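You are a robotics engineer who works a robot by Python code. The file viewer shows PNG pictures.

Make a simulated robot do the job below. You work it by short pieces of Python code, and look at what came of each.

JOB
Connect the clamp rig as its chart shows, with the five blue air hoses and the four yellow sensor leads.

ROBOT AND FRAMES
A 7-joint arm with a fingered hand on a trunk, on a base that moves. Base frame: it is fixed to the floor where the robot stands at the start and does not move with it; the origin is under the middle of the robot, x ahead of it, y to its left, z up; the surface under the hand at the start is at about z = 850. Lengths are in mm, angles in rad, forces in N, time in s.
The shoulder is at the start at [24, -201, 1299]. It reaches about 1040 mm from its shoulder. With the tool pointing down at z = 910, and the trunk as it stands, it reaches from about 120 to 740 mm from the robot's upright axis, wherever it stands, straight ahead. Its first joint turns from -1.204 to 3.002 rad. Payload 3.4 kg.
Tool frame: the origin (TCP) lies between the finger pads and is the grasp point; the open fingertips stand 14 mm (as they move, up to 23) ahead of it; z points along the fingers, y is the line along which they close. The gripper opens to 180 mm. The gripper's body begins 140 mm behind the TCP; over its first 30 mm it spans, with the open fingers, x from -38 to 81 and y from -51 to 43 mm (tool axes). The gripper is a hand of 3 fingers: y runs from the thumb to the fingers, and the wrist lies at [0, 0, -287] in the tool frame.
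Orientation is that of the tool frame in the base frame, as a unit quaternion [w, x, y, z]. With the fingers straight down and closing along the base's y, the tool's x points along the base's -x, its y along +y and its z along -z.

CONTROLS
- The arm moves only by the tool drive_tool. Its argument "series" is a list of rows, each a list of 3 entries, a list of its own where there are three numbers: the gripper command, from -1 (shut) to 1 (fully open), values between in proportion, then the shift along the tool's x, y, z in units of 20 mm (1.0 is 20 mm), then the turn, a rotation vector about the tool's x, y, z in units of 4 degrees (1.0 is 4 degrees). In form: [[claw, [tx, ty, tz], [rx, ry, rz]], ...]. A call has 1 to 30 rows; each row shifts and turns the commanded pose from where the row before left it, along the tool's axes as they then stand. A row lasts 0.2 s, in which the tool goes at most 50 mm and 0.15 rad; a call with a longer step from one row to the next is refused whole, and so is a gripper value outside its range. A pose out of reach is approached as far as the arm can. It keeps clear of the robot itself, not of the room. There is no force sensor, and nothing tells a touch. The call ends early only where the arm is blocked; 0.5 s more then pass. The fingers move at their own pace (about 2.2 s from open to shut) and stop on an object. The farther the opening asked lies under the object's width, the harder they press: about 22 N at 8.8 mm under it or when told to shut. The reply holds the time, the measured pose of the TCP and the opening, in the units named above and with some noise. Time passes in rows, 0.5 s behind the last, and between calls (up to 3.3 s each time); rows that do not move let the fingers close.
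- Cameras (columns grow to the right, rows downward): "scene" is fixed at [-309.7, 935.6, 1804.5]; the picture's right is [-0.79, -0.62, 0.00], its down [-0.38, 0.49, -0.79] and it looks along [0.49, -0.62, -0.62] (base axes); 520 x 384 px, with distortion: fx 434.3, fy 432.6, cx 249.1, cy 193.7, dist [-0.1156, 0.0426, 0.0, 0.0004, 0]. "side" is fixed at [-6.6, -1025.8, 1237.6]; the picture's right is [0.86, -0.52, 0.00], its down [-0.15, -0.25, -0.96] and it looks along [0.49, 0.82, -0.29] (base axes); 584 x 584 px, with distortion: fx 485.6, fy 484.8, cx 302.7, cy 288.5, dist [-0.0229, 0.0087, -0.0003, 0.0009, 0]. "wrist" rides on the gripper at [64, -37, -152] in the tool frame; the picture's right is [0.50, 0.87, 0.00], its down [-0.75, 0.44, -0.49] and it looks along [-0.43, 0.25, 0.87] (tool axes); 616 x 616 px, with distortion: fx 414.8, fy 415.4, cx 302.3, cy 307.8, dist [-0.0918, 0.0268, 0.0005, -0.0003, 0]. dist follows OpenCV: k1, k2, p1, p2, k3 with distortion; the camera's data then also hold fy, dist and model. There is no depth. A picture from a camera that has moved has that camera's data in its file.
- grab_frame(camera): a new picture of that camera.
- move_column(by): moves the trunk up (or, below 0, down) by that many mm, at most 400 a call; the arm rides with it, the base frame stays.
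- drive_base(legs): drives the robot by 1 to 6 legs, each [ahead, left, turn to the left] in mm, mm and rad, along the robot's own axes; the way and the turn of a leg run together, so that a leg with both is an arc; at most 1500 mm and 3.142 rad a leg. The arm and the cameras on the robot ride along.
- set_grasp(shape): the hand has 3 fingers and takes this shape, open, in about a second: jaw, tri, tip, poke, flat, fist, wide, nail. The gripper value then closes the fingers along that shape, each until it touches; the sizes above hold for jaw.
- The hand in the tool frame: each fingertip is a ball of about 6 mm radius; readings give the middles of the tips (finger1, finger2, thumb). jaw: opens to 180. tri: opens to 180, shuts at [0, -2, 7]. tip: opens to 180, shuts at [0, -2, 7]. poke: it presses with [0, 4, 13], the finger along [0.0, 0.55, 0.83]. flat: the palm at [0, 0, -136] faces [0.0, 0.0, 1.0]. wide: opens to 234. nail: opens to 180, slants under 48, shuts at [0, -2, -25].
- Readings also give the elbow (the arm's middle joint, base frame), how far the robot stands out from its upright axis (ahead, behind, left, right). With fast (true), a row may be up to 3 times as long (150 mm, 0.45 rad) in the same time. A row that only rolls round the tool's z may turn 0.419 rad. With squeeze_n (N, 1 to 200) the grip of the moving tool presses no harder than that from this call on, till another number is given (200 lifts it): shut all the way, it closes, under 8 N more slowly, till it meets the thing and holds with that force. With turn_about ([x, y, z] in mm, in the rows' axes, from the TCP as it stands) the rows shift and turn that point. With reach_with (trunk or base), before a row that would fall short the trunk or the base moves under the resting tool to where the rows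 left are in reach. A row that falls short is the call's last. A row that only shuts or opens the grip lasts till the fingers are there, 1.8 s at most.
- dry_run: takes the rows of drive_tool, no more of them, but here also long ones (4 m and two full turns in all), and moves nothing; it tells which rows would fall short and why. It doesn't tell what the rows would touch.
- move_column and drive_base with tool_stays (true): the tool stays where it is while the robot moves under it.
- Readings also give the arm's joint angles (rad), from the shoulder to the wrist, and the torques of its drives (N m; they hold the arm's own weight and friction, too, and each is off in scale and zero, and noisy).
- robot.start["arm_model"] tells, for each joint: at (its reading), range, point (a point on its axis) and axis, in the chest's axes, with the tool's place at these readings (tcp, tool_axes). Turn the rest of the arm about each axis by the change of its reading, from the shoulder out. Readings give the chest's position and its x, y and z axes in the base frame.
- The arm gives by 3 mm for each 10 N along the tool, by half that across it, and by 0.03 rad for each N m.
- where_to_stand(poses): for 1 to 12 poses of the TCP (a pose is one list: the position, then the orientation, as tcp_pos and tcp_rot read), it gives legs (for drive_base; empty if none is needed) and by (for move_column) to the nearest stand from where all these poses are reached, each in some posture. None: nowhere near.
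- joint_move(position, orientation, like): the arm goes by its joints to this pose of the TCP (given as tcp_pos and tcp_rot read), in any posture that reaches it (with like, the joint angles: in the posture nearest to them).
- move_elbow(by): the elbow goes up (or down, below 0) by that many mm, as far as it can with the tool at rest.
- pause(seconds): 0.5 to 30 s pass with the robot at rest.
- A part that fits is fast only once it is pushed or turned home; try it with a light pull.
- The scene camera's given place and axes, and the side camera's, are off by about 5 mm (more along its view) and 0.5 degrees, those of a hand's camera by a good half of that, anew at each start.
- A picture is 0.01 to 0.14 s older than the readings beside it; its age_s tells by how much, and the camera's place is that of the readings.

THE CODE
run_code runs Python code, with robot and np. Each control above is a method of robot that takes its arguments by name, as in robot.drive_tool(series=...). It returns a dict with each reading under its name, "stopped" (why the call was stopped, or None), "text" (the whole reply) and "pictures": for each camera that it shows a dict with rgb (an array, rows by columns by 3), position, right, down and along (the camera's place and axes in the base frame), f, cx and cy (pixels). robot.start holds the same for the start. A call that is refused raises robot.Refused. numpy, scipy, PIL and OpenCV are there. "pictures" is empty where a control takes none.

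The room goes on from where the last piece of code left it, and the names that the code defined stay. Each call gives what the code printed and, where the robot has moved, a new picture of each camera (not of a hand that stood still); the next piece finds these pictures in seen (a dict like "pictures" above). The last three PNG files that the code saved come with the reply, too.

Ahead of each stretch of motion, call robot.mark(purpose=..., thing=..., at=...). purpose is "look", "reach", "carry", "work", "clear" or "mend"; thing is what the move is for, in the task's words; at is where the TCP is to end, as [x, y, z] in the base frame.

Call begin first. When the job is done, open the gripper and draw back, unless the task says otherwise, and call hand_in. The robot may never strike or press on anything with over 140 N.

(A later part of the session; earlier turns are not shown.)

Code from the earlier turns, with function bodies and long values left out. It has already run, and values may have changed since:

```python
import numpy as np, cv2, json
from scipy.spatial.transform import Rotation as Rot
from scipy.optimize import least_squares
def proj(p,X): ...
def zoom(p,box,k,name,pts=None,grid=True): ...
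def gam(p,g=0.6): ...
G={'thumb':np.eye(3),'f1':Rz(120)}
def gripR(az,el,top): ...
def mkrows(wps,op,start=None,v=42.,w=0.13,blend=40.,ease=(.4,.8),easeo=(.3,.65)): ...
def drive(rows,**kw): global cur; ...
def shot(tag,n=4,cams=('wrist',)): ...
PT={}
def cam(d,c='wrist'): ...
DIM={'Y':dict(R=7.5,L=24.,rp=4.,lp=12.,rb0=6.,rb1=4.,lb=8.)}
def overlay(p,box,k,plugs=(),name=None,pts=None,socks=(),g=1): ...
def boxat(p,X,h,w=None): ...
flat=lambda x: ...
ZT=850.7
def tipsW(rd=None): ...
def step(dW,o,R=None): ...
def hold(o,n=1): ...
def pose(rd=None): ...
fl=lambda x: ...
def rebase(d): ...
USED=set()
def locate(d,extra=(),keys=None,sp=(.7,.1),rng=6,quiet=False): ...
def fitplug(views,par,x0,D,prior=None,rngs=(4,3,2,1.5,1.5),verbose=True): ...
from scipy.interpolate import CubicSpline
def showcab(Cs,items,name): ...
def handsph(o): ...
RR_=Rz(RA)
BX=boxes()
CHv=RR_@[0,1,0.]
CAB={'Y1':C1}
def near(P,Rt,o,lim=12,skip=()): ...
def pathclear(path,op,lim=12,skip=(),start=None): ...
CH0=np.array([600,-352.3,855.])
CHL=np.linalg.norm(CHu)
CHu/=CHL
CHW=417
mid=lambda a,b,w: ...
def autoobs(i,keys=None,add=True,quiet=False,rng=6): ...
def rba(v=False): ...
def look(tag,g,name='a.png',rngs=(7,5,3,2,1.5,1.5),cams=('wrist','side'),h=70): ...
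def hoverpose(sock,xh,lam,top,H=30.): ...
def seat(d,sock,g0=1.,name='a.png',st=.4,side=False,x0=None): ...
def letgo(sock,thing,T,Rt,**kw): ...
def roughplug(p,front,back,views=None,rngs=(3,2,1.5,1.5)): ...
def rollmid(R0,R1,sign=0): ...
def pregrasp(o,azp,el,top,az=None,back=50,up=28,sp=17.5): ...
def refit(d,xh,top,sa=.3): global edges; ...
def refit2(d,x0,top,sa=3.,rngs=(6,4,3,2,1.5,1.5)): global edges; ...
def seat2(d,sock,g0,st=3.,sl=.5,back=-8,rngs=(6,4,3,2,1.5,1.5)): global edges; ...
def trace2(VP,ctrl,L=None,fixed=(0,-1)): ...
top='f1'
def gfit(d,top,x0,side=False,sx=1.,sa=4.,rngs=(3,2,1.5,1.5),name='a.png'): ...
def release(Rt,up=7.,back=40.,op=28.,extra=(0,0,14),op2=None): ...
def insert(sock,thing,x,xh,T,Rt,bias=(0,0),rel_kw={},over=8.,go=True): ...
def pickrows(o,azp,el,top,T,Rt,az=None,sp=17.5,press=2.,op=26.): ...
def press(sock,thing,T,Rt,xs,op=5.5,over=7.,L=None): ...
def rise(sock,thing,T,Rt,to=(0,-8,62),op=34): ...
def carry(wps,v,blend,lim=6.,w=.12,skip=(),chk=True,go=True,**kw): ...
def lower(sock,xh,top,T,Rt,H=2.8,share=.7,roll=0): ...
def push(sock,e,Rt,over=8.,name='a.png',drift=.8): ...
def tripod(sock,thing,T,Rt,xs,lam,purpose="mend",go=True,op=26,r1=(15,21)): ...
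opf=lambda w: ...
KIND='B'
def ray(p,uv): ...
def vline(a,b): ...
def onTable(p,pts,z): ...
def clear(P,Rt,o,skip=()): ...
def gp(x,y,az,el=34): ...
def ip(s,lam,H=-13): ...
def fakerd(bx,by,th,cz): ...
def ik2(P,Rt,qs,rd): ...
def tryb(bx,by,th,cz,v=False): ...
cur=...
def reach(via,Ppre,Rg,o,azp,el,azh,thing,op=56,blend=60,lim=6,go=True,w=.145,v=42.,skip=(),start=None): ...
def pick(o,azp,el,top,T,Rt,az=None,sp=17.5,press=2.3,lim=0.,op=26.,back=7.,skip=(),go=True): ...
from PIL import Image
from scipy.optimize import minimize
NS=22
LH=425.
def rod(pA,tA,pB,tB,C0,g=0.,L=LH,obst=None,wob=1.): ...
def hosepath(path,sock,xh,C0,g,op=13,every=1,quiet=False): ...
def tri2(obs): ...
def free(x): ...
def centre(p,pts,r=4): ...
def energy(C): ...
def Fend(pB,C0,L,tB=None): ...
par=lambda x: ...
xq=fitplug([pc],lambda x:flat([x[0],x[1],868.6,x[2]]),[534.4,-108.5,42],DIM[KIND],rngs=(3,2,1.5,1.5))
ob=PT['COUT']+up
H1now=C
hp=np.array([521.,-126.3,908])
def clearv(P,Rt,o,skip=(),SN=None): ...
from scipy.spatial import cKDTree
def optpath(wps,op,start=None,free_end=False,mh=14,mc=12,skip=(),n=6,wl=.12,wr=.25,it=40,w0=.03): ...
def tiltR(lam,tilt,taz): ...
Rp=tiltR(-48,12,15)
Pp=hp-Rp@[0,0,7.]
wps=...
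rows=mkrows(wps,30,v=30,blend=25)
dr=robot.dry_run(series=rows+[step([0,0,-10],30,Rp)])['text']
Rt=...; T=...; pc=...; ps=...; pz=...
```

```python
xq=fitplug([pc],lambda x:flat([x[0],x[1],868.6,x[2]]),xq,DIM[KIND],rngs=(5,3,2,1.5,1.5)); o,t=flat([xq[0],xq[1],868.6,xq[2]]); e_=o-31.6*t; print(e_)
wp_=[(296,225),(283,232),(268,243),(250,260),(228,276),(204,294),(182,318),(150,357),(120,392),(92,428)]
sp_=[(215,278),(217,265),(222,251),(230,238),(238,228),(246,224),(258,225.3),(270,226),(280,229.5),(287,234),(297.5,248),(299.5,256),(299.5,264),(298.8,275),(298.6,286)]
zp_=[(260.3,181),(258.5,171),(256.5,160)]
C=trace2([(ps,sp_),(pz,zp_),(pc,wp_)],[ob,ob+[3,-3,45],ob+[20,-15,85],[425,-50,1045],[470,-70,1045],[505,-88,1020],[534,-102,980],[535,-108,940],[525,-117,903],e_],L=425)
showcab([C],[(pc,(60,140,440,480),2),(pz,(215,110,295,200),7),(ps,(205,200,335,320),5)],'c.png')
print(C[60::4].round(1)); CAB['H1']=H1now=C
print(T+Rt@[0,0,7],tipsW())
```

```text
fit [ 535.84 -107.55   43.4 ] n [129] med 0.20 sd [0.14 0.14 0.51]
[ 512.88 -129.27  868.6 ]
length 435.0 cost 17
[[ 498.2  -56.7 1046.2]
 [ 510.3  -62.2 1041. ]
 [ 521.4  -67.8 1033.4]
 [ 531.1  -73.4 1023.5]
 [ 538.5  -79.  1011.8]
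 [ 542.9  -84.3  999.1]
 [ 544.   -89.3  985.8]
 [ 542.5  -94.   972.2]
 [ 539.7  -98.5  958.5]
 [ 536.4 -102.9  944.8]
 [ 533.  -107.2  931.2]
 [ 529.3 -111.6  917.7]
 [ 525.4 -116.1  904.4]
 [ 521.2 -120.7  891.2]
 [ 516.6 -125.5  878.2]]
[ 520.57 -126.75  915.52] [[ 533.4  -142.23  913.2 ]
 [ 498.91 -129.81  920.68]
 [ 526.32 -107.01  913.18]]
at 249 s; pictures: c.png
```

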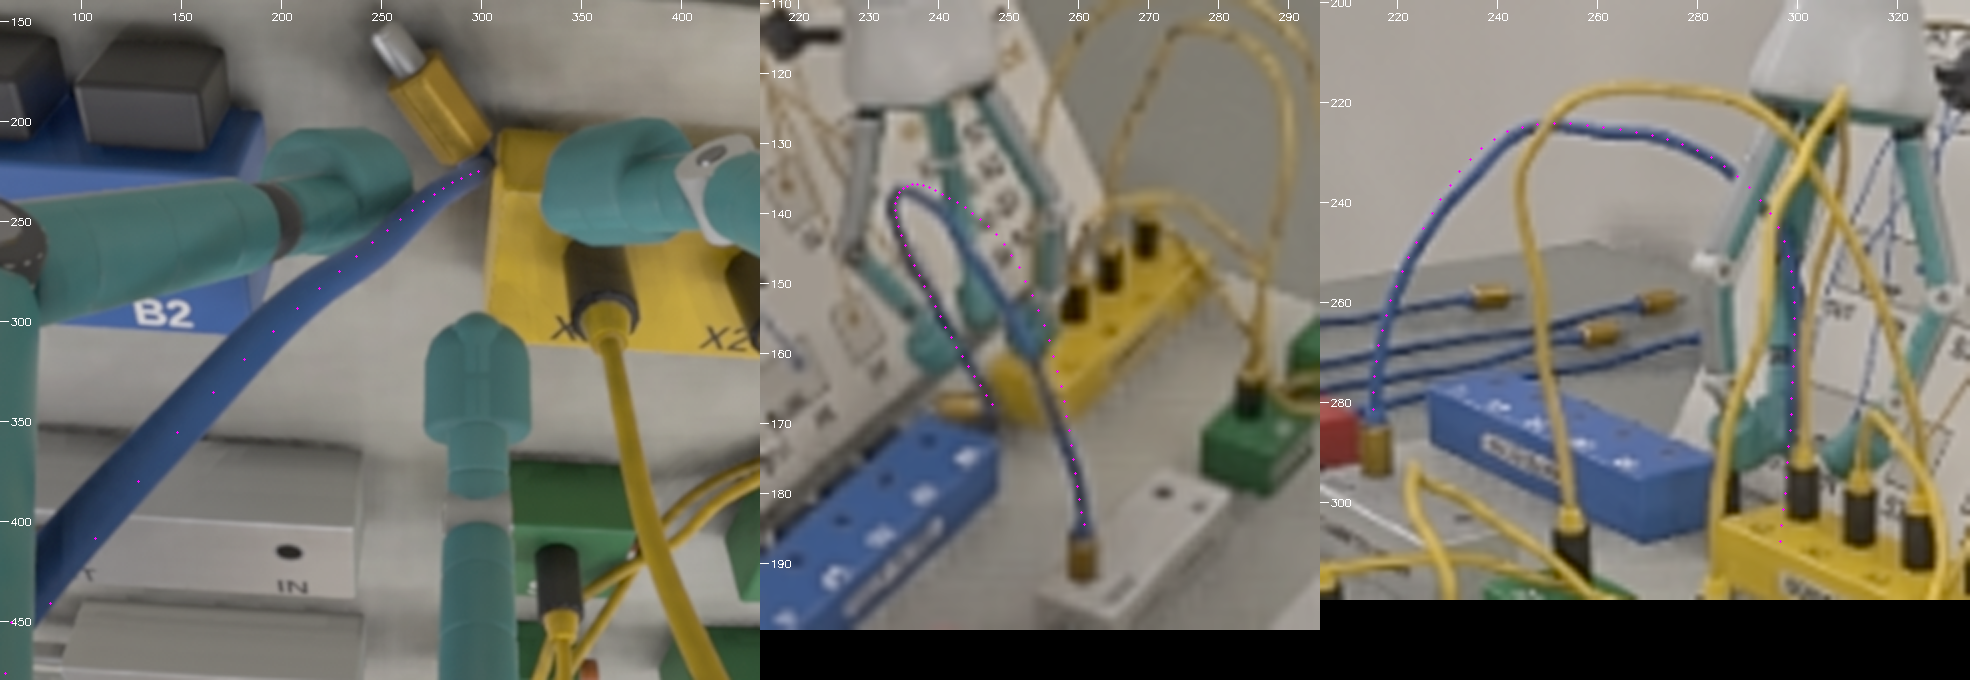

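```python
cen=np.array([524.3,-118.8,907.]); dv=cen-(T+Rt@[0,0,7]); print(dv,near(T+dv,Rt,14,12))
drive([step(dv*[.35,.35,.45],22,Rt),step(dv*[.45,.45,.45],14,Rt),step(dv*[.2,.2,.1],9,Rt),step([0,0,0],2,Rt),step([0,0,0],2,Rt)])
d=rebase(shot('H1_pinch',6,('wrist','side'))); T,Rt,pc=locate(d); ps=cam(d,'side')
Image.fromarray(np.hstack([zoom(gam(pc,.6),(222,170,378,326),4,None),zoom(gam(ps,.7),(275,260,325,310),12,None,grid=False)[:624].repeat(1,0) if 0 else np.pad(zoom(gam(ps,.7),(275,260,325,310),12,None),((0,24),(0,0),(0,0)))])).save('a.png')
```

```text
[ 3.73  7.95 -8.52] {'~H1': (0.4, 'thd')}
t 250.4 stopped None tcp [525.6, -116.4, 913.8] [0.043, 0.982, -0.158, -0.097] open 3.6 tips [[7.9, 4.6, 7.1], [1.4, -1.0, 6.6], [-0.5, -8.5, 6.2]]
   q [1.836, 0.934, -2.18, 0.946, -1.22, 1.524, -1.061] tq [21.51, -2.77, 7.71, -1.74, 0.68, 0.05, 0.09] elbow [246.9, -195.3, 1281.0] chest [-136.3, 203.7, 1241.4]
locate ['CIN', 'SIN'] shift [ 0.29 -0.36 -0.27] turn [ 0.01  0.04 -0.01] res [[0.0, -0.1], [0.0, 0.1]]
at 251 s; pictures: scene, wrist, side, a.png
```

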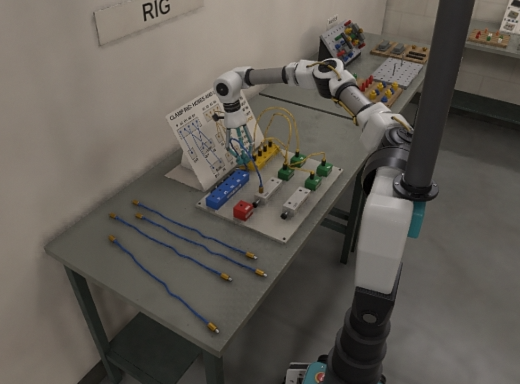

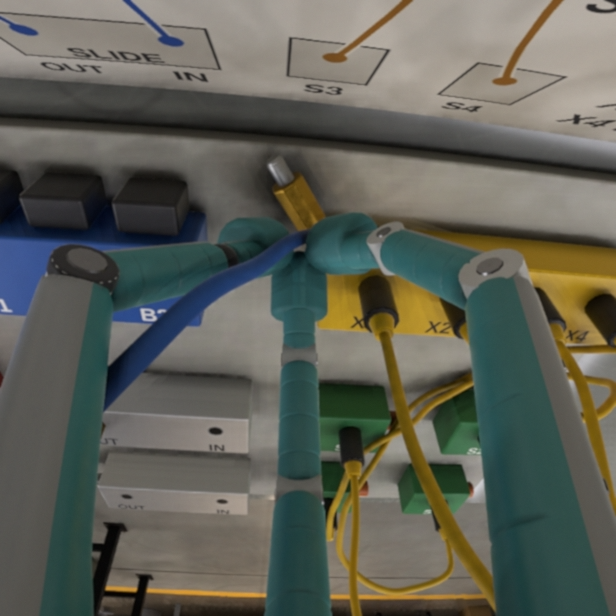

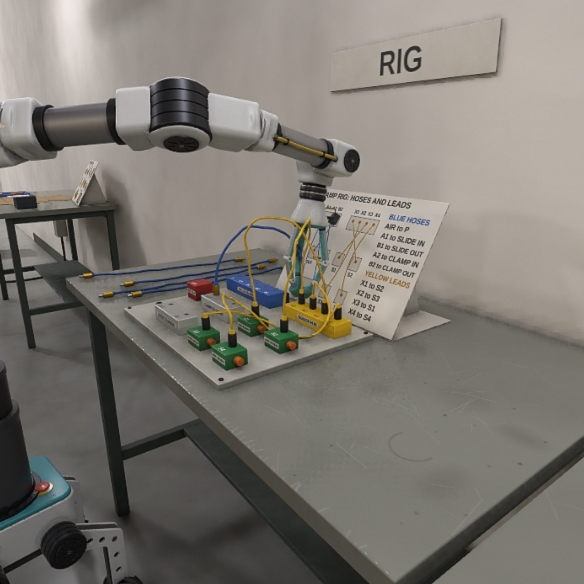

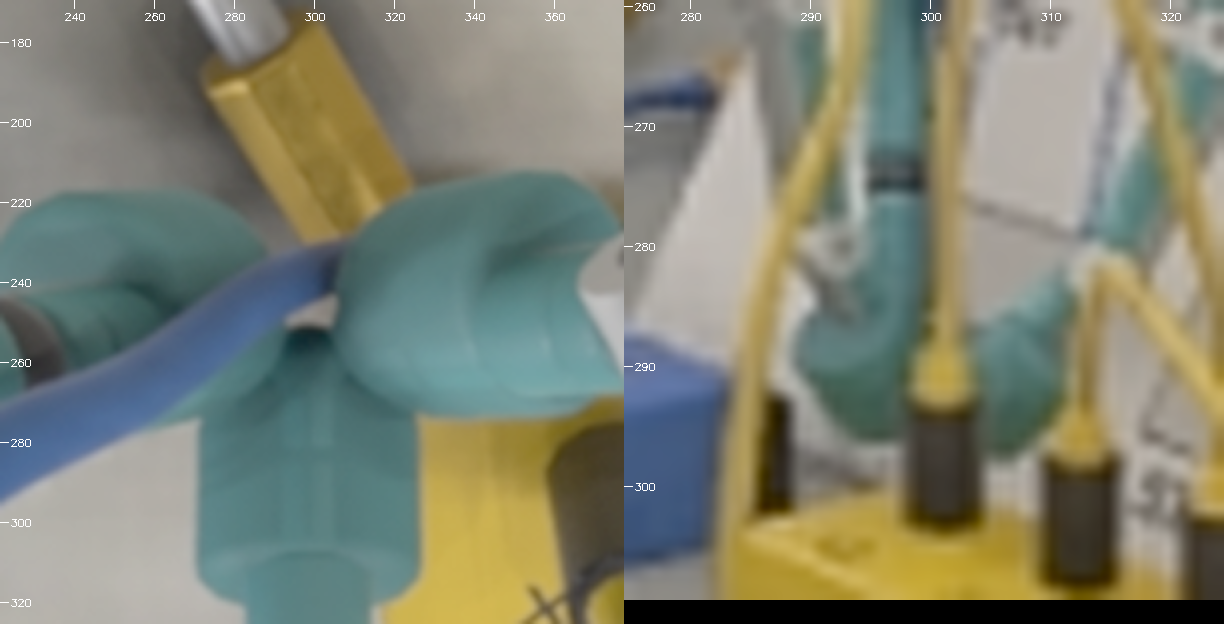

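```python
OPH=2
robot.mark(purpose="mend",thing="lift the first blue hose's plug by its hose, over B2",at=[508,-47,1005])
drive([step([0,0,4],OPH,Rt),step([0,1,9],OPH,Rt),step([0,3,14],OPH,Rt),step([0,3,14],OPH,Rt),step([0,2,9],OPH,Rt)])
d=rebase(shot('H1_lift',6,('wrist','side'))); T,Rt,pc=locate(d); ps=cam(d,'side')
Image.fromarray(np.hstack([zoom(gam(pc,.6),(222,140,378,296),4,None),zoom(gam(ps,.7),(275,250,327,302),12,None)])).save('a.png')
```

```text
t 252.2 stopped None tcp [526.9, -108.3, 961.0] [0.043, 0.982, -0.158, -0.097] open 0.0 tips [[-14.4, -21.1, -3.7], [32.4, -2.9, -7.2], [0.4, 18.5, -2.3]]
   q [1.909, 0.93, -2.161, 0.96, -1.236, 1.606, -1.04] tq [22.14, -4.68, 8.17, -1.73, 0.73, 0.15, 0.1] elbow [243.0, -197.4, 1295.8] chest [-136.4, 203.8, 1241.4]
locate ['SIN'] shift [-0.05 -0.75  0.16] turn [-0.02  0.07 -0.03] res [[0.1, 0.0]]
at 252 s; pictures: scene, wrist, side, a.png
```

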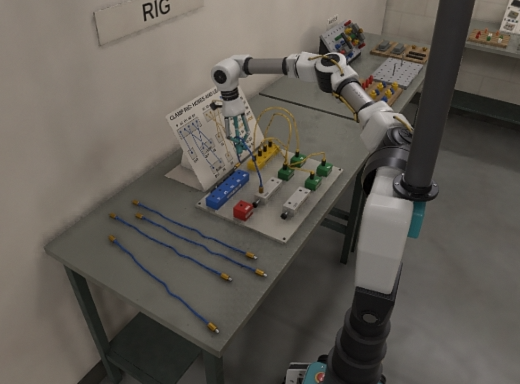

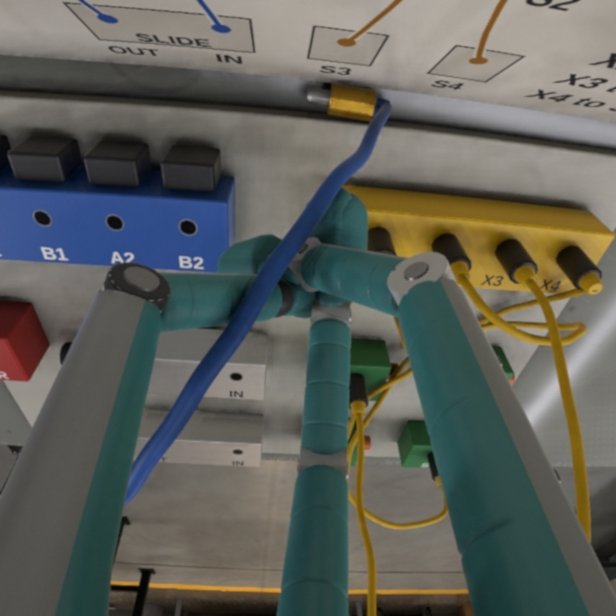

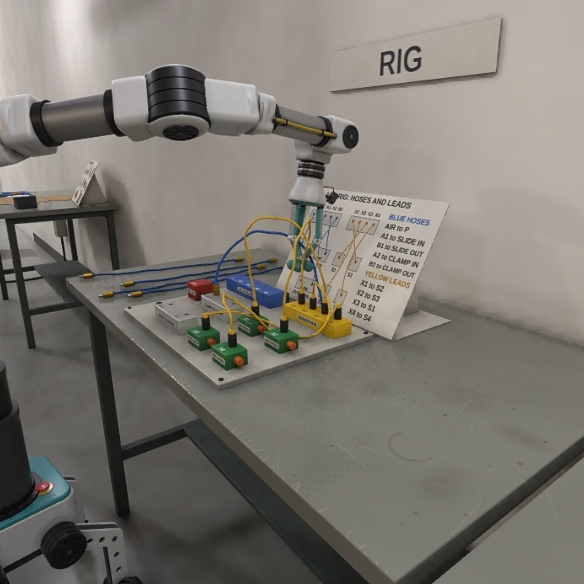

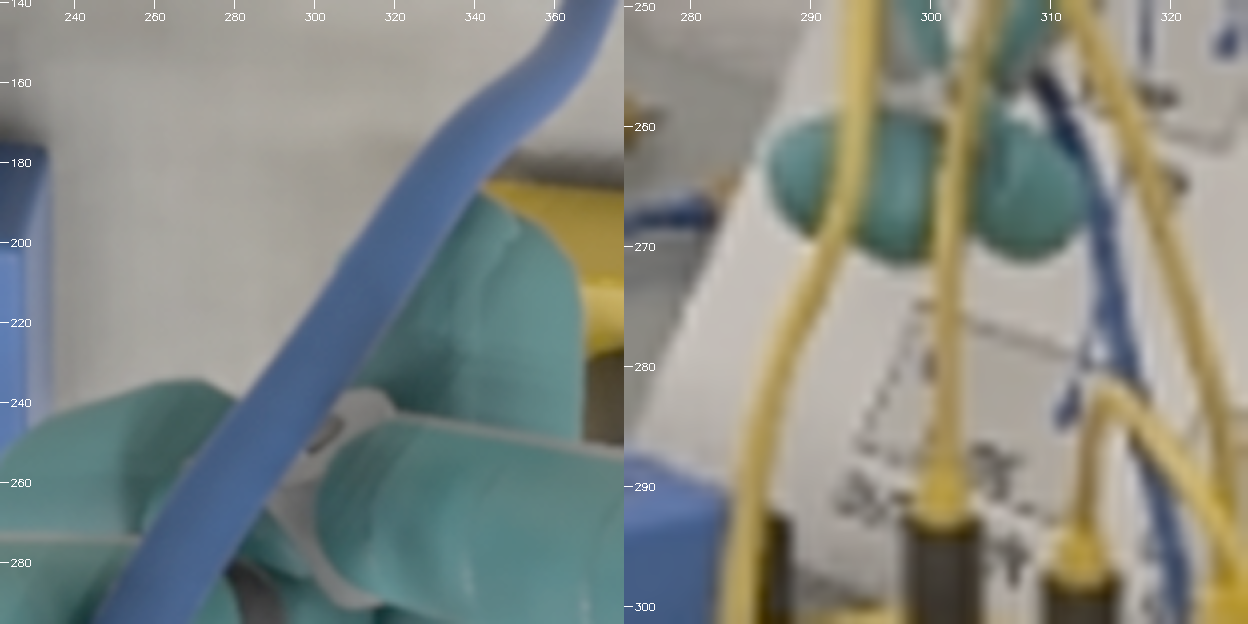

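```python
d=rebase(shot('H1_eye',6,('wrist','side','scene'))); T,Rt,pc=locate(d); ps=cam(d,'side'); pz=cam(d,'scene')
xq=roughplug(pc,(330,99),(376,104)); o,t=fl(xq); e_=o-31.6*t; print(e_)
overlay(pc,(100,60,460,520),2,[(o,t,DIM[KIND])],'a.png',g=.6)
Image.fromarray(np.hstack([zoom(gam(pz,.7),(205,100,295,200),8,None),np.pad(zoom(gam(ps,.7),(205,190,345,320),6,None),((0,20),(0,0),(0,0)))])).save('b.png')
print(tipsW(),cur['fingertips'])
```

```text
locate ['SIN'] shift [-0.05 -0.75  0.16] turn [-0.02  0.07 -0.03] res [[0.1, 0.0]]
fit [ 567.39 -117.72   93.43] n [115] med 0.14 sd [0.15 0.12 0.56]
[ 569.28 -149.26  858.3 ]
[[ 520.4   -83.41  965.41]
 [ 559.19 -115.36  962.58]
 [ 521.93 -125.67  965.94]] [[-14.4, -21.1, -3.7], [32.4, -2.9, -7.2], [0.4, 18.5, -2.3]]
at 252 s; pictures: a.png, b.png
```

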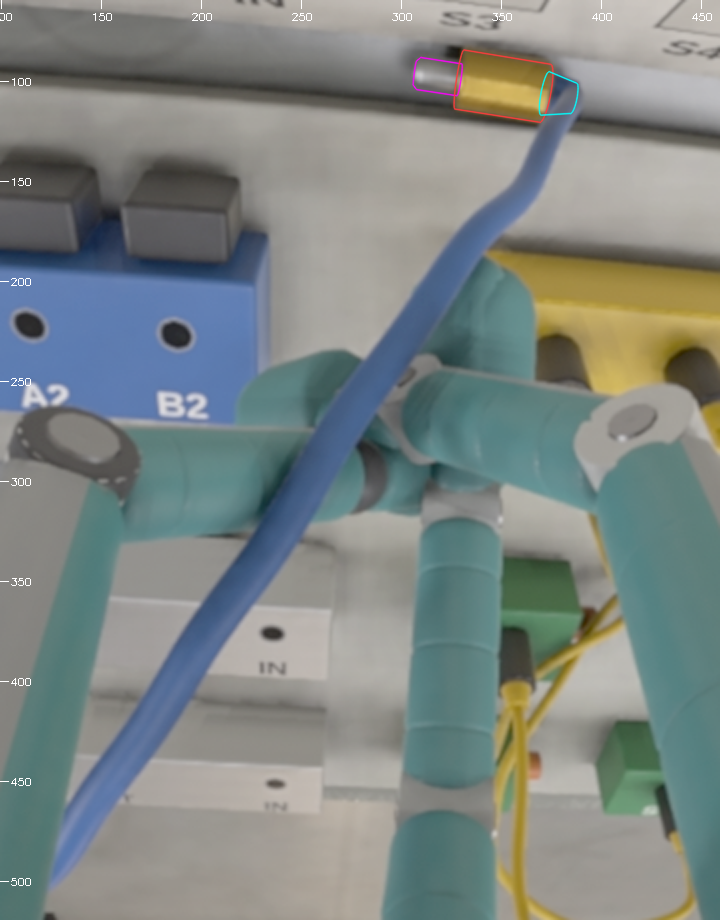

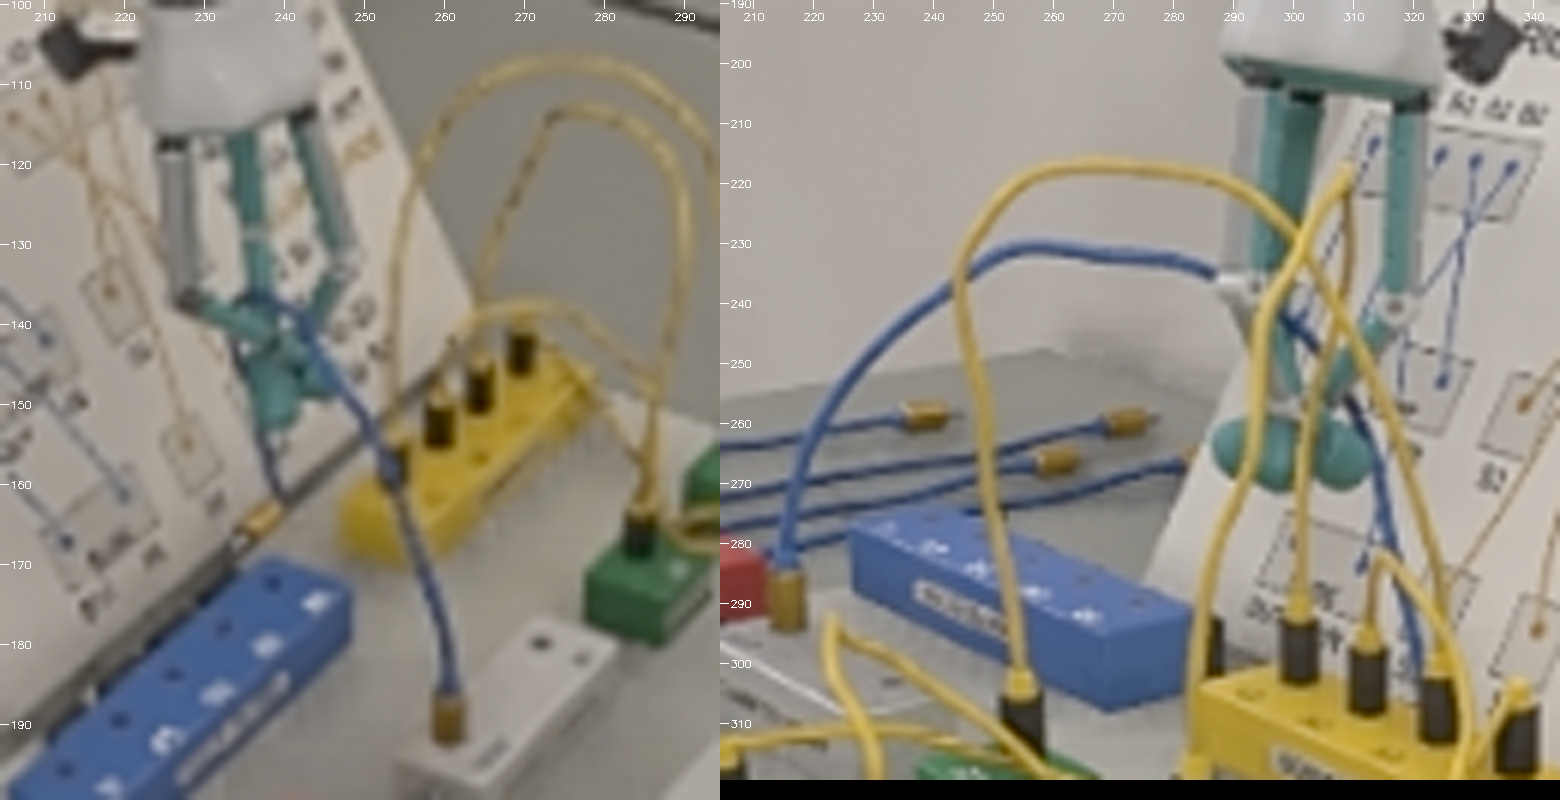

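```python
wp_=[(378,118),(367,145),(350,167),(332,185),(305,222),(280,255),(255,290),(228,335),(200,380),(165,440),(132,485)]
sp_=[(215.3,278),(217,267),(222,256),(231,245),(241,237.5),(250,232),(257,230.7),(270,232),(282,233),(299,242),(310,256),(313,264),(315,277),(320,295)]
zp_=[(260.3,181),(258.5,171),(255.5,163),(251.5,153),(246,144),(241,138),(236.5,136.5),(234.5,145),(237,154),(239,160)]
C=trace2([(ps,sp_),(pz,zp_),(pc,wp_)],[ob,ob+[5,-3,45],ob+[30,-10,85],[435,-35,1040],[480,-55,1035],[520,-80,1020],[550,-105,985],[560,-120,945],[567,-135,900],e_],L=425)
showcab([C],[(pc,(100,60,460,520),1),(pz,(215,110,295,200),6),(ps,(205,200,335,320),5)],'c.png'); CAB['H1']=H1now=C
s_=np.r_[0,np.cumsum(np.linalg.norm(np.diff(C,axis=0),axis=1))]; Ct=(C-T)@Rt
for i in range(55,100,4): print(s_[i].round(),C[i].round(),Ct[i].round())
def rod2(pA,C0,W,E_=None,sE=None,g=1e-7,L=LH,zmin=ZT+7):
    h=L/NS; s=np.r_[0,np.cumsum(np.linalg.norm(np.diff(C0,axis=0),axis=1))]; C=np.stack([np.interp(np.linspace(0,s[-1],NS+1),s,C0[:,i]) for i in range(3)],1)
    X0=np.diff(C,axis=0); X0/=np.linalg.norm(X0,axis=1)[:,None]; tA=np.array([0,0,1.])
    def E(x):
        X=x.reshape(-1,3); n=np.linalg.norm(X,axis=1)[:,None]; t=X/n
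        dt=np.diff(t,axis=0); e=(dt**2).sum()/2/h; gt=np.zeros_like(t); gt[1:]+=dt/h; gt[:-1]-=dt/h
        e+=((t[0]-tA)**2).sum()/h; gt[0]+=2*(t[0]-tA)/h
        P=pA+np.cumsum(t*h,axis=0); gp=np.zeros_like(P); e+=g*h*(P[:,2]-pA[2]).sum()+W*1e-5*(P[-1,2]-pA[2]); gp[:,2]+=g*h; gp[-1,2]+=W*1e-5
        lo=np.clip(zmin-P[:,2],0,None); e+=1e-4*(lo**2).sum(); gp[:,2]-=2e-4*lo
        if E_ is not None:
            j=int(sE/h)-1; w=sE/h-j-1; q=P[j]*(1-w)+P[j+1]*w-E_; e+=2e-4*q@q; gp[j]+=4e-4*q*(1-w); gp[j+1]+=4e-4*q*w; rod2.F=40*q; rod2.t=t[j+1]
        gt+=h*np.cumsum(gp[::-1],axis=0)[::-1]; return e*1e3,((gt-t*(gt*t).sum(1)[:,None])/n).ravel()*1e3
    r=minimize(E,X0.ravel(),jac=True,method='L-BFGS-B',options=dict(maxiter=2500)); t=r.x.reshape(-1,3); t/=np.linalg.norm(t,axis=1)[:,None]
    return CubicSpline(np.linspace(0,1,NS+1),np.vstack([pA,pA+np.cumsum(t*h,axis=0)]))(np.linspace(0,1,120))
for W in (15,30,60):
    print('W',W,'free',rod2(ob,C,W)[-1].round())
    for E_ in ([540,-100,1060],[520,-80,1090],[490,-60,1095],[470,-45,1100],[450,-40,1100]):
        C3=rod2(ob,C,W,np.array(E_,float),265); F=rod2.F; ft=F@rod2.t
        print('  ',E_,'boot',C3[-1].round(),'F',F.round(),'slide/normal %.2f'%(ft/np.sqrt(F@F-ft**2)))
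```

```text
length 434.0 cost 17
201.0 [ 496.  -64. 1037.] [-56. -24. -70.]
216.0 [ 508.  -70. 1034.] [-42. -23. -69.]
230.0 [ 521.  -75. 1029.] [-28. -22. -66.]
245.0 [ 533.  -81. 1022.] [-14. -21. -62.]
260.0 [ 544.  -87. 1014.] [ -0. -20. -56.]
275.0 [ 553.  -93. 1004.] [ 12. -18. -48.]
289.0 [560. -99. 993.] [ 22. -16. -38.]
304.0 [ 564. -105.  981.] [ 30. -13. -27.]
318.0 [ 566. -111.  968.] [ 36.  -9. -14.]
333.0 [ 567. -117.  954.] [41. -6. -1.]
347.0 [ 567. -122.  941.] [46. -2. 13.]
362.0 [ 568. -127.  927.] [51.  0. 26.]
W 15 free [ 628. -201.  857.]
   [540, -100, 1060] boot [ 614. -138.  928.] F [-10.   5. -26.] slide/normal -0.05
   [520, -80, 1090] boot [ 600. -115.  962.] F [ -4.   2. -26.] slide/normal 0.13
   [490, -60, 1095] boot [562. -88. 959.] F [  7.  -3. -18.] slide/normal 1.15
   [470, -45, 1100] boot [542. -68. 963.] F [ 11.  -3. -15.] slide/normal 2.23
   [450, -40, 1100] boot [518. -63. 961.] F [ 13.  -5. -12.] slide/normal 6.36
W 30 free [ 630. -198.  856.]
   [540, -100, 1060] boot [ 589. -125.  915.] F [-15.   7. -46.] slide/normal 0.12
   [520, -80, 1090] boot [ 574. -104.  946.] F [ -8.   3. -47.] slide/normal 0.22
   [490, -60, 1095] boot [538. -79. 947.] F [  5.  -2. -38.] slide/normal 0.84
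   [470, -45, 1100] boot [517. -60. 951.] F [ 10.  -3. -34.] slide/normal 1.22
   [450, -40, 1100] boot [495. -55. 950.] F [ 13.  -4. -31.] slide/normal 1.75
W 60 free [ 631. -197.  855.]
   [540, -100, 1060] boot [ 571. -116.  907.] F [-20.  10. -81.] slide/normal 0.31
   [520, -80, 1090] boot [554. -95. 938.] F [-12.   5. -83.] slide/normal 0.36
   [490, -60, 1095] boot [520. -72. 940.] F [  3.  -1. -73.] slide/normal 0.86
   [470, -45, 1100] boot [500. -55. 945.] F [  8.  -3. -69.] slide/normal 1.10
   [450, -40, 1100] boot [478. -50. 944.] F [ 12.  -4. -66.] slide/normal 1.39
at 252 s; pictures: c.png
```

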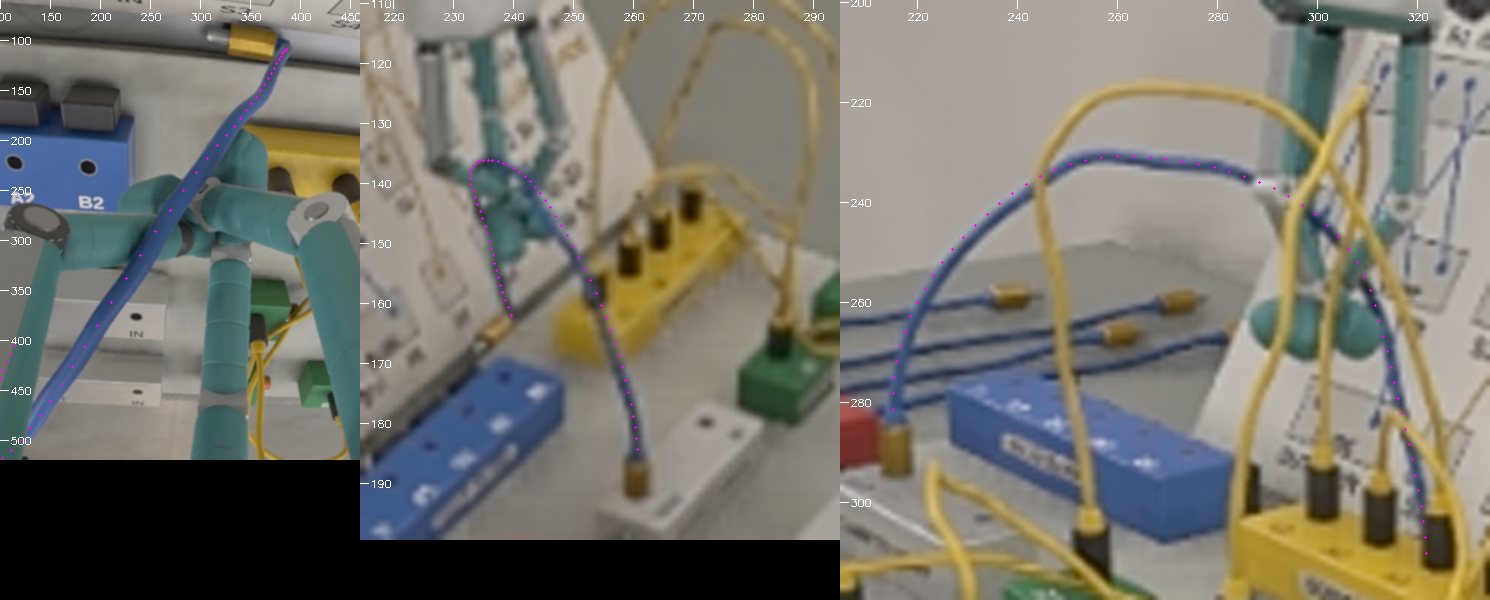

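```python
wps=[(T+[-2,6,78],Rt),(T+[-30,30,106],Rt)]
rows=mkrows(wps,OPH,start=(T,Rt),v=16,blend=30); print(len(rows),pathclear(mkrows.path,4,20,skip=('~H1',))); dr=robot.dry_run(series=rows+[step([-40,20,10],OPH,Rt)])['text']; print(dr)
if 'every row is in reach' in dr:
    robot.mark(purpose="mend",thing="lift the first blue hose's plug by its hose, over B2",at=wps[-1][0].tolist())
    drive(rows+hold(OPH,1))
```

```text
10 {}
every row is in reach
fingertips at the last pose, as now bent (base frame): [[450.0, -33.0, 1083.0], [489.0, -65.0, 1079.0], [451.0, -75.0, 1082.0]]
t 254.6 stopped None tcp [497.0, -78.4, 1068.2] [0.043, 0.982, -0.158, -0.096] open 0.0 tips [[-14.4, -21.1, -3.7], [32.4, -2.9, -7.2], [0.4, 18.5, -2.3]]
   q [2.082, 0.948, -2.131, 1.094, -1.244, 1.763, -0.92] tq [21.38, -7.07, 8.53, -1.31, 0.84, 0.05, 0.15] elbow [223.0, -205.3, 1345.8] chest [-138.7, 203.4, 1250.4]
at 255 s; pictures: scene, wrist, side
```

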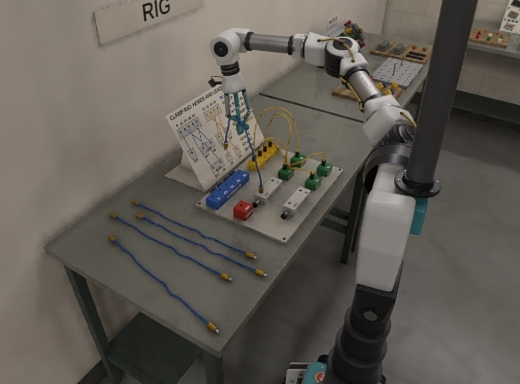

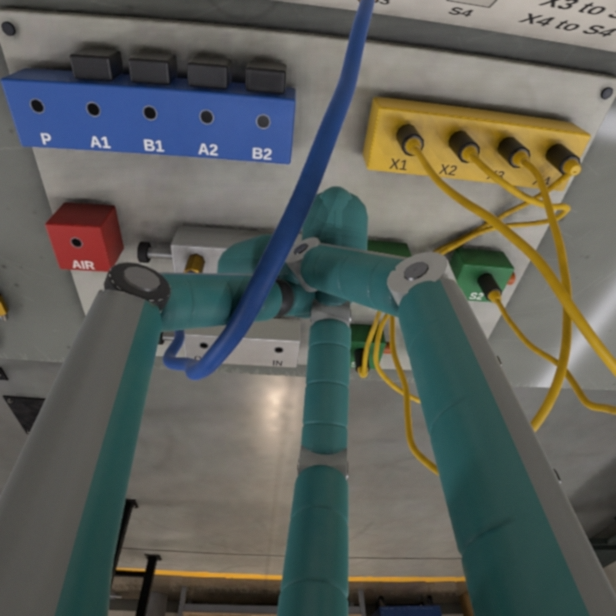

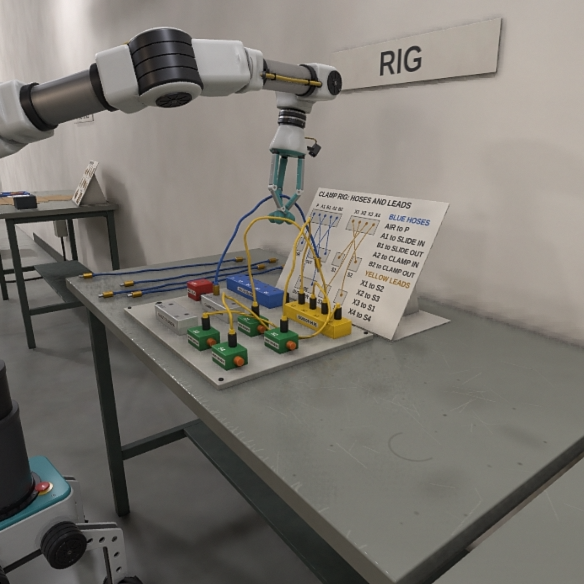

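```python
d=rebase(shot('H1_hang',8,('wrist','side','scene'))); T,Rt,pc=locate(d); ps=cam(d,'side'); pz=cam(d,'scene')
Image.fromarray(np.hstack([zoom(gam(pz,.7),(205,95,295,195),8,None),zoom(gam(ps,.7),(205,175,355,325),5,None).repeat(1,0)[:800] if 0 else np.pad(zoom(gam(ps,.7),(205,175,355,325),5,None),((0,50),(0,0),(0,0)))])).save('b.png')
zoom(gam(ps,.7),(290,220,350,300),12,'a.png')
```

```text
locate [] shift [ 0. -0.  0.] turn [0. 0. 0.] res
at 267 s; pictures: b.png, a.png
```

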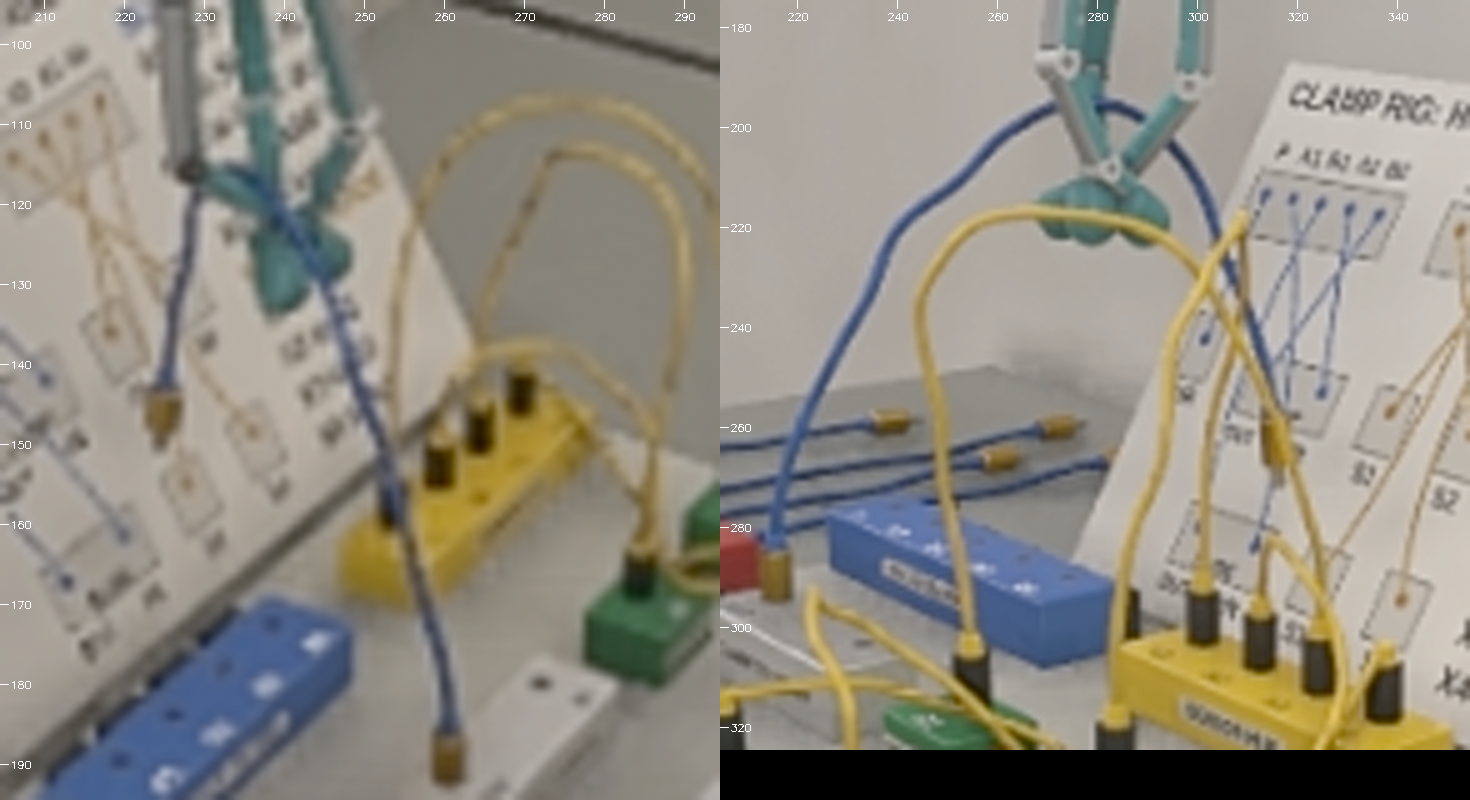

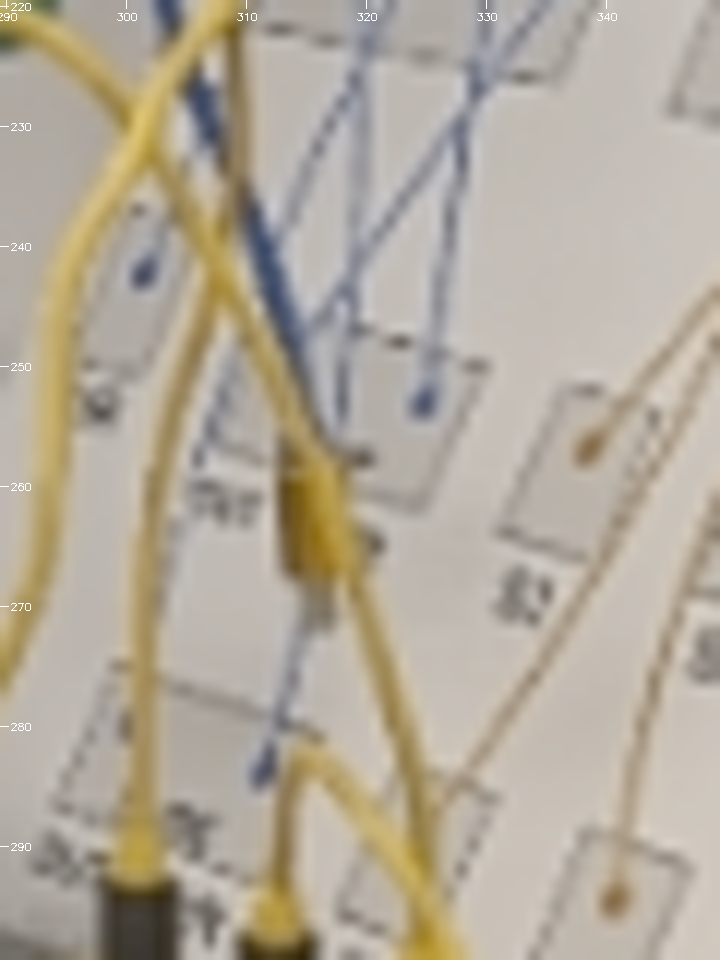

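```python
m_=tri2([(pz,(224.8,145.8)),(ps,(315.4,262.5))]); print(m_,proj(pz,m_),proj(ps,m_))
e_=m_+[0,0,19.8]
wp_=[(366,5),(355,55),(335,125),(310,190),(285,240),(258,290),(232,335),(208,365),(195,372),(175,363),(172,350)]
sp_=[(215.5,278),(217.5,266),(224,252),(233,237),(240,220),(250,211),(262,201),(270,197),(282,195),(290,198),(299,211),(303,222),(310,237),(314,250)]
zp_=[(260.3,181),(258,171),(254.5,158),(251,147),(246,133),(241.5,124),(236,116.5),(228,122),(227,130),(225.5,140)]
C=trace2([(ps,sp_),(pz,zp_),(pc,wp_)],[ob,ob+[5,-3,45],ob+[25,-10,85],[425,-30,1055],[455,-45,1090],[495,-60,1115],[535,-70,1105],[565,-80,1070],[585,-85,1025],e_],L=425)
showcab([C],[(pc,(100,0,460,520),1),(pz,(205,95,295,200),6),(ps,(205,175,335,320),4)],'c.png'); CAB['H1']=H1now=C
s_=np.r_[0,np.cumsum(np.linalg.norm(np.diff(C,axis=0),axis=1))]; Ct=(C-T)@Rt
for i in range(50,120,5): print(s_[i].round(),C[i].round(),Ct[i].round())
iE=np.argmin(np.abs(Ct[:,0]-3)); E0=C[iE]; sE=s_[iE]*425/s_[-1]; print(E0,sE)
for W in (8,12,16,20,30):
    C3=rod2(ob,C,W,E0,sE); F=rod2.F; ft=F@rod2.t; print(W,C3[-1].round(),e_.round(),np.linalg.norm(C3[:,None]-C[None],axis=2).min(1).mean().round(1),F.round(),'slide %.2f'%(ft/np.sqrt(F@F-ft**2)))
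```

```text
[590.14 -87.12 958.49] [[224.74 145.64]] [[315.32 262.61]]
length 431.0 cost 24
183.0 [ 450.  -36. 1085.] [-60. -24.  -9.]
201.0 [ 463.  -41. 1097.] [-48. -21. -23.]
220.0 [ 477.  -46. 1107.] [-35. -20. -36.]
237.0 [ 492.  -51. 1115.] [-20. -19. -46.]
256.0 [ 509.  -57. 1118.] [ -4. -18. -52.]
273.0 [ 526.  -63. 1115.] [ 14. -18. -52.]
291.0 [ 540.  -68. 1107.] [ 30. -18. -47.]
308.0 [ 550.  -71. 1093.] [ 43. -20. -35.]
326.0 [ 557.  -74. 1077.] [ 54. -21. -20.]
345.0 [ 563.  -78. 1059.] [ 63. -22.  -4.]
363.0 [ 569.  -81. 1042.] [ 73. -22.  11.]
381.0 [ 574.  -85. 1026.] [ 82. -22.  27.]
399.0 [ 580.  -87. 1009.] [ 91. -23.  42.]
417.0 [586. -88. 992.] [100. -26.  57.]
[ 516.07  -59.2  1117.55] 258.8640652442952
8 [ 649. -101. 1040.] [590. -87. 978.] 17.6 [-14.   5. -30.] slide -0.65
12 [ 630.  -95. 1015.] [590. -87. 978.] 12.9 [-18.   6. -41.] slide -0.51
16 [ 616.  -91. 1001.] [590. -87. 978.] 9.6 [-21.   7. -49.] slide -0.42
20 [605. -87. 992.] [590. -87. 978.] 7.2 [-23.   7. -57.] slide -0.35
30 [587. -82. 980.] [590. -87. 978.] 4.0 [-28.   9. -75.] slide -0.23
at 267 s; pictures: c.png
```

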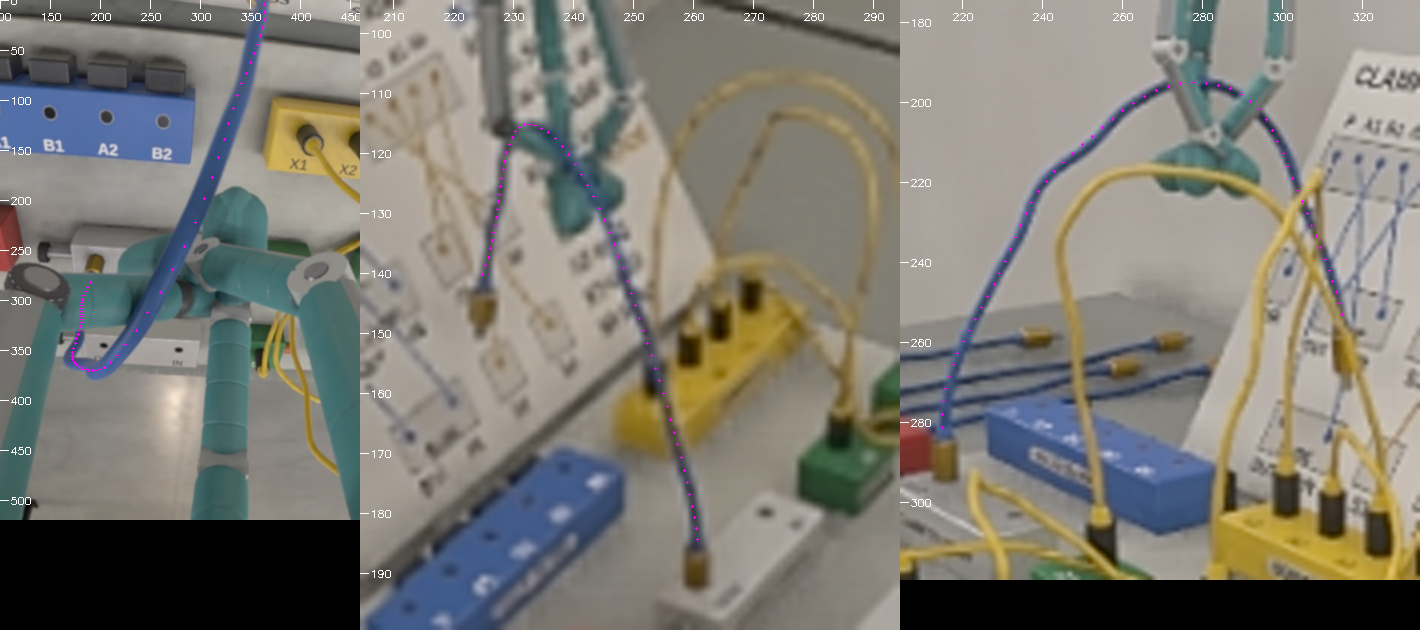

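```python
off=e_-rod2(ob,H1now,29,E0,sE)[-1]; print(off)
def solveE(sE,tgt,E_):
    E_=np.array(E_,float); C3=H1now
    for it in range(12):
        C3=rod2(ob,C3,29,E_,sE); er=tgt-C3[-1]-off; E_=E_+er*[.7,.7,.7]
    F=rod2.F; ft=F@rod2.t; print(sE,'E',E_.round(),'res',er.round(1),'F',F.round(),'slide %.2f'%(ft/np.sqrt(F@F-ft**2))); return E_
for s in (259,250,240,230,220): solveE(s,PT['B2']+[0,0,44+8],[455,-40,1110])
for E_ in ([490,-50,1118],[470,-44,1118],[460,-41,1115],[450,-38,1112]):
    C3=rod2(ob,H1now,29,np.array(E_,float),259); F=rod2.F; ft=F@rod2.t; print(E_,(C3[-1]+off).round(),'slide %.2f'%(ft/np.sqrt(F@F-ft**2)))
```

```text
[ 1.75 -5.   -2.5 ]
259 E [ 445.  -34. 1105.] res [-0.  0. -0.] F [ 13.  -4. -31.] slide 1.81
250 E [ 439.  -32. 1111.] res [-0.  0. -0.] F [ 12.  -3. -33.] slide 0.86
240 E [ 432.  -30. 1115.] res [-0.  0. -0.] F [ 11.  -3. -37.] slide 0.81
230 E [ 425.  -28. 1120.] res [ 0. -0.  0.] F [ 10.  -3. -44.] slide 0.21
220 E [ 416.  -26. 1122.] res [-0.1 -0.2  0. ] F [  8.  -2. -56.] slide 0.16
[490, -50, 1118] [556. -75. 971.] slide 0.32
[470, -44, 1118] [531. -68. 968.] slide 0.66
[460, -41, 1115] [518. -64. 963.] slide 0.93
[450, -38, 1112] [506. -60. 958.] slide 1.25
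at 267 s; pictures: none, as the robot has not moved
```

```python
def hang(tag,g,cams=('wrist','side','scene'),rngs=(8,6,4,3,2,1.5),sa=1.5,show=True):
    d=rebase(shot(tag,6,cams)); T,Rt,pc=locate(d,rng=9); ps=cam(d,'side')
    def par(x):
        t=np.array([np.radians(x[3]),np.radians(x[4]),-1.]); return np.array(x[:3]),t/np.linalg.norm(t)
    x=fitplug([pc,ps],par,np.r_[g,0,0][:5],DIM[KIND],prior=lambda y:y[3:]/sa,rngs=rngs); o,t=par(x); print('tip - B2',o+12*t-PT['B2'])
    a=overlay(pc,boxat(pc,o,35),10,[(o,t,DIM[KIND])],g=.6,pts=proj(pc,PT['B2'])); b=overlay(ps,boxat(ps,o,25),14,[(o,t,DIM[KIND])],g=.6,pts=proj(ps,PT['B2']))
    h=max(a.shape[0],b.shape[0]); Image.fromarray(np.hstack([np.pad(i,((0,h-i.shape[0]),(0,0),(0,0))) for i in (a,b)])).save('a.png'); return d,T,Rt,x
P1=T+[-67,27,-1]
rows=mkrows([(P1,Rt)],OPH,start=(T,Rt),v=11,ease=(.3,.6,.85),easeo=(.2,.45,.7,.9)); print(len(rows),pathclear(mkrows.path,4,20,skip=('~H1',)))
robot.mark(purpose="mend",thing="hang the first blue hose's plug over B2",at=P1.tolist())
drive(rows+hold(OPH,2))
```

```text
10 {}
t 269.5 stopped None tcp [428.9, -52.3, 1067.9] [0.043, 0.982, -0.158, -0.097] open 0.0 tips [[-14.4, -21.1, -3.7], [32.4, -2.9, -7.2], [0.4, 18.5, -2.3]]
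   q [2.143, 1.068, -2.105, 1.41, -1.262, 1.765, -0.709] tq [18.46, -7.29, 9.74, -0.72, 0.91, 0.21, 0.11] elbow [194.7, -244.6, 1345.9] chest [-139.0, 203.2, 1250.5]
at 270 s; pictures: scene, wrist, side
```

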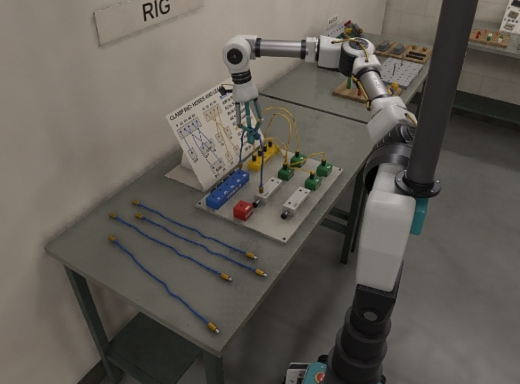

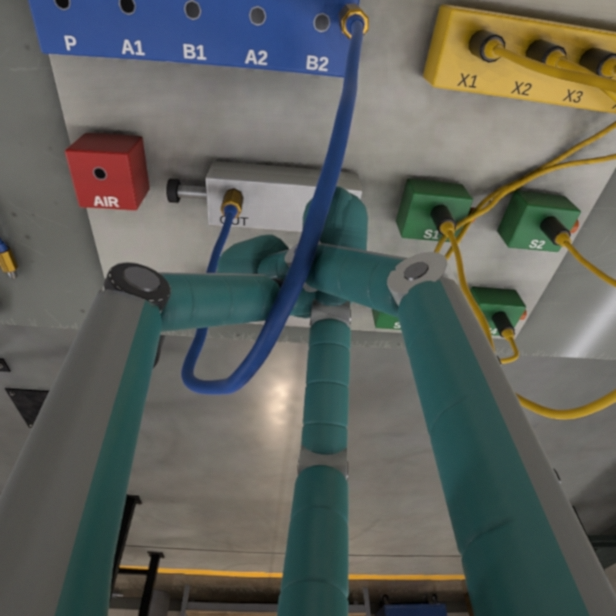

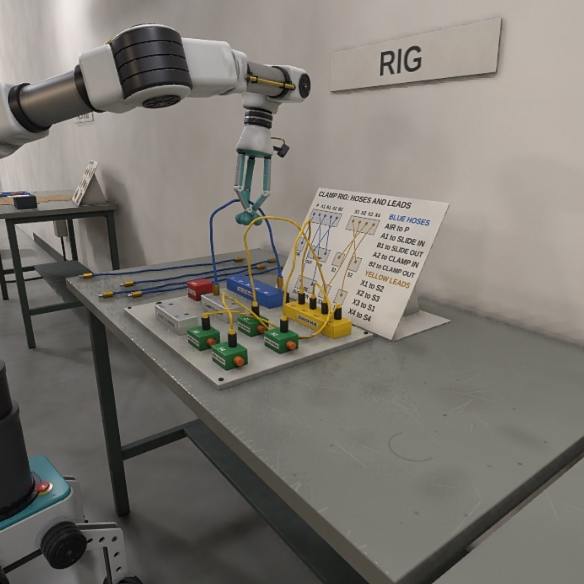

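```python
d=rebase(shot('H1_hang2',4,('wrist','side'))); T,Rt,pc=locate(d,rng=9); ps=cam(d,'side')
Image.fromarray(np.hstack([zoom(gam(pc,.7),(300,0,400,80),8,None),zoom(gam(ps,.7),(255,265,305,305),16,None)])).save('b.png')
print(pc['position'],proj(pc,PT['B2']),proj(ps,PT['B2']))
```

```text
locate ['B1', 'A2', 'B2'] shift [ 0.16  0.34 -0.13] turn [ 0.02 -0.08  0.08] res [[-0.0, -0.4], [0.2, 0.2], [-0.2, 0.2]]
[ 524.51  -31.5  1199.87] [[321.19  22.36]] [[274.29 290.02]]
at 275 s; pictures: b.png
```

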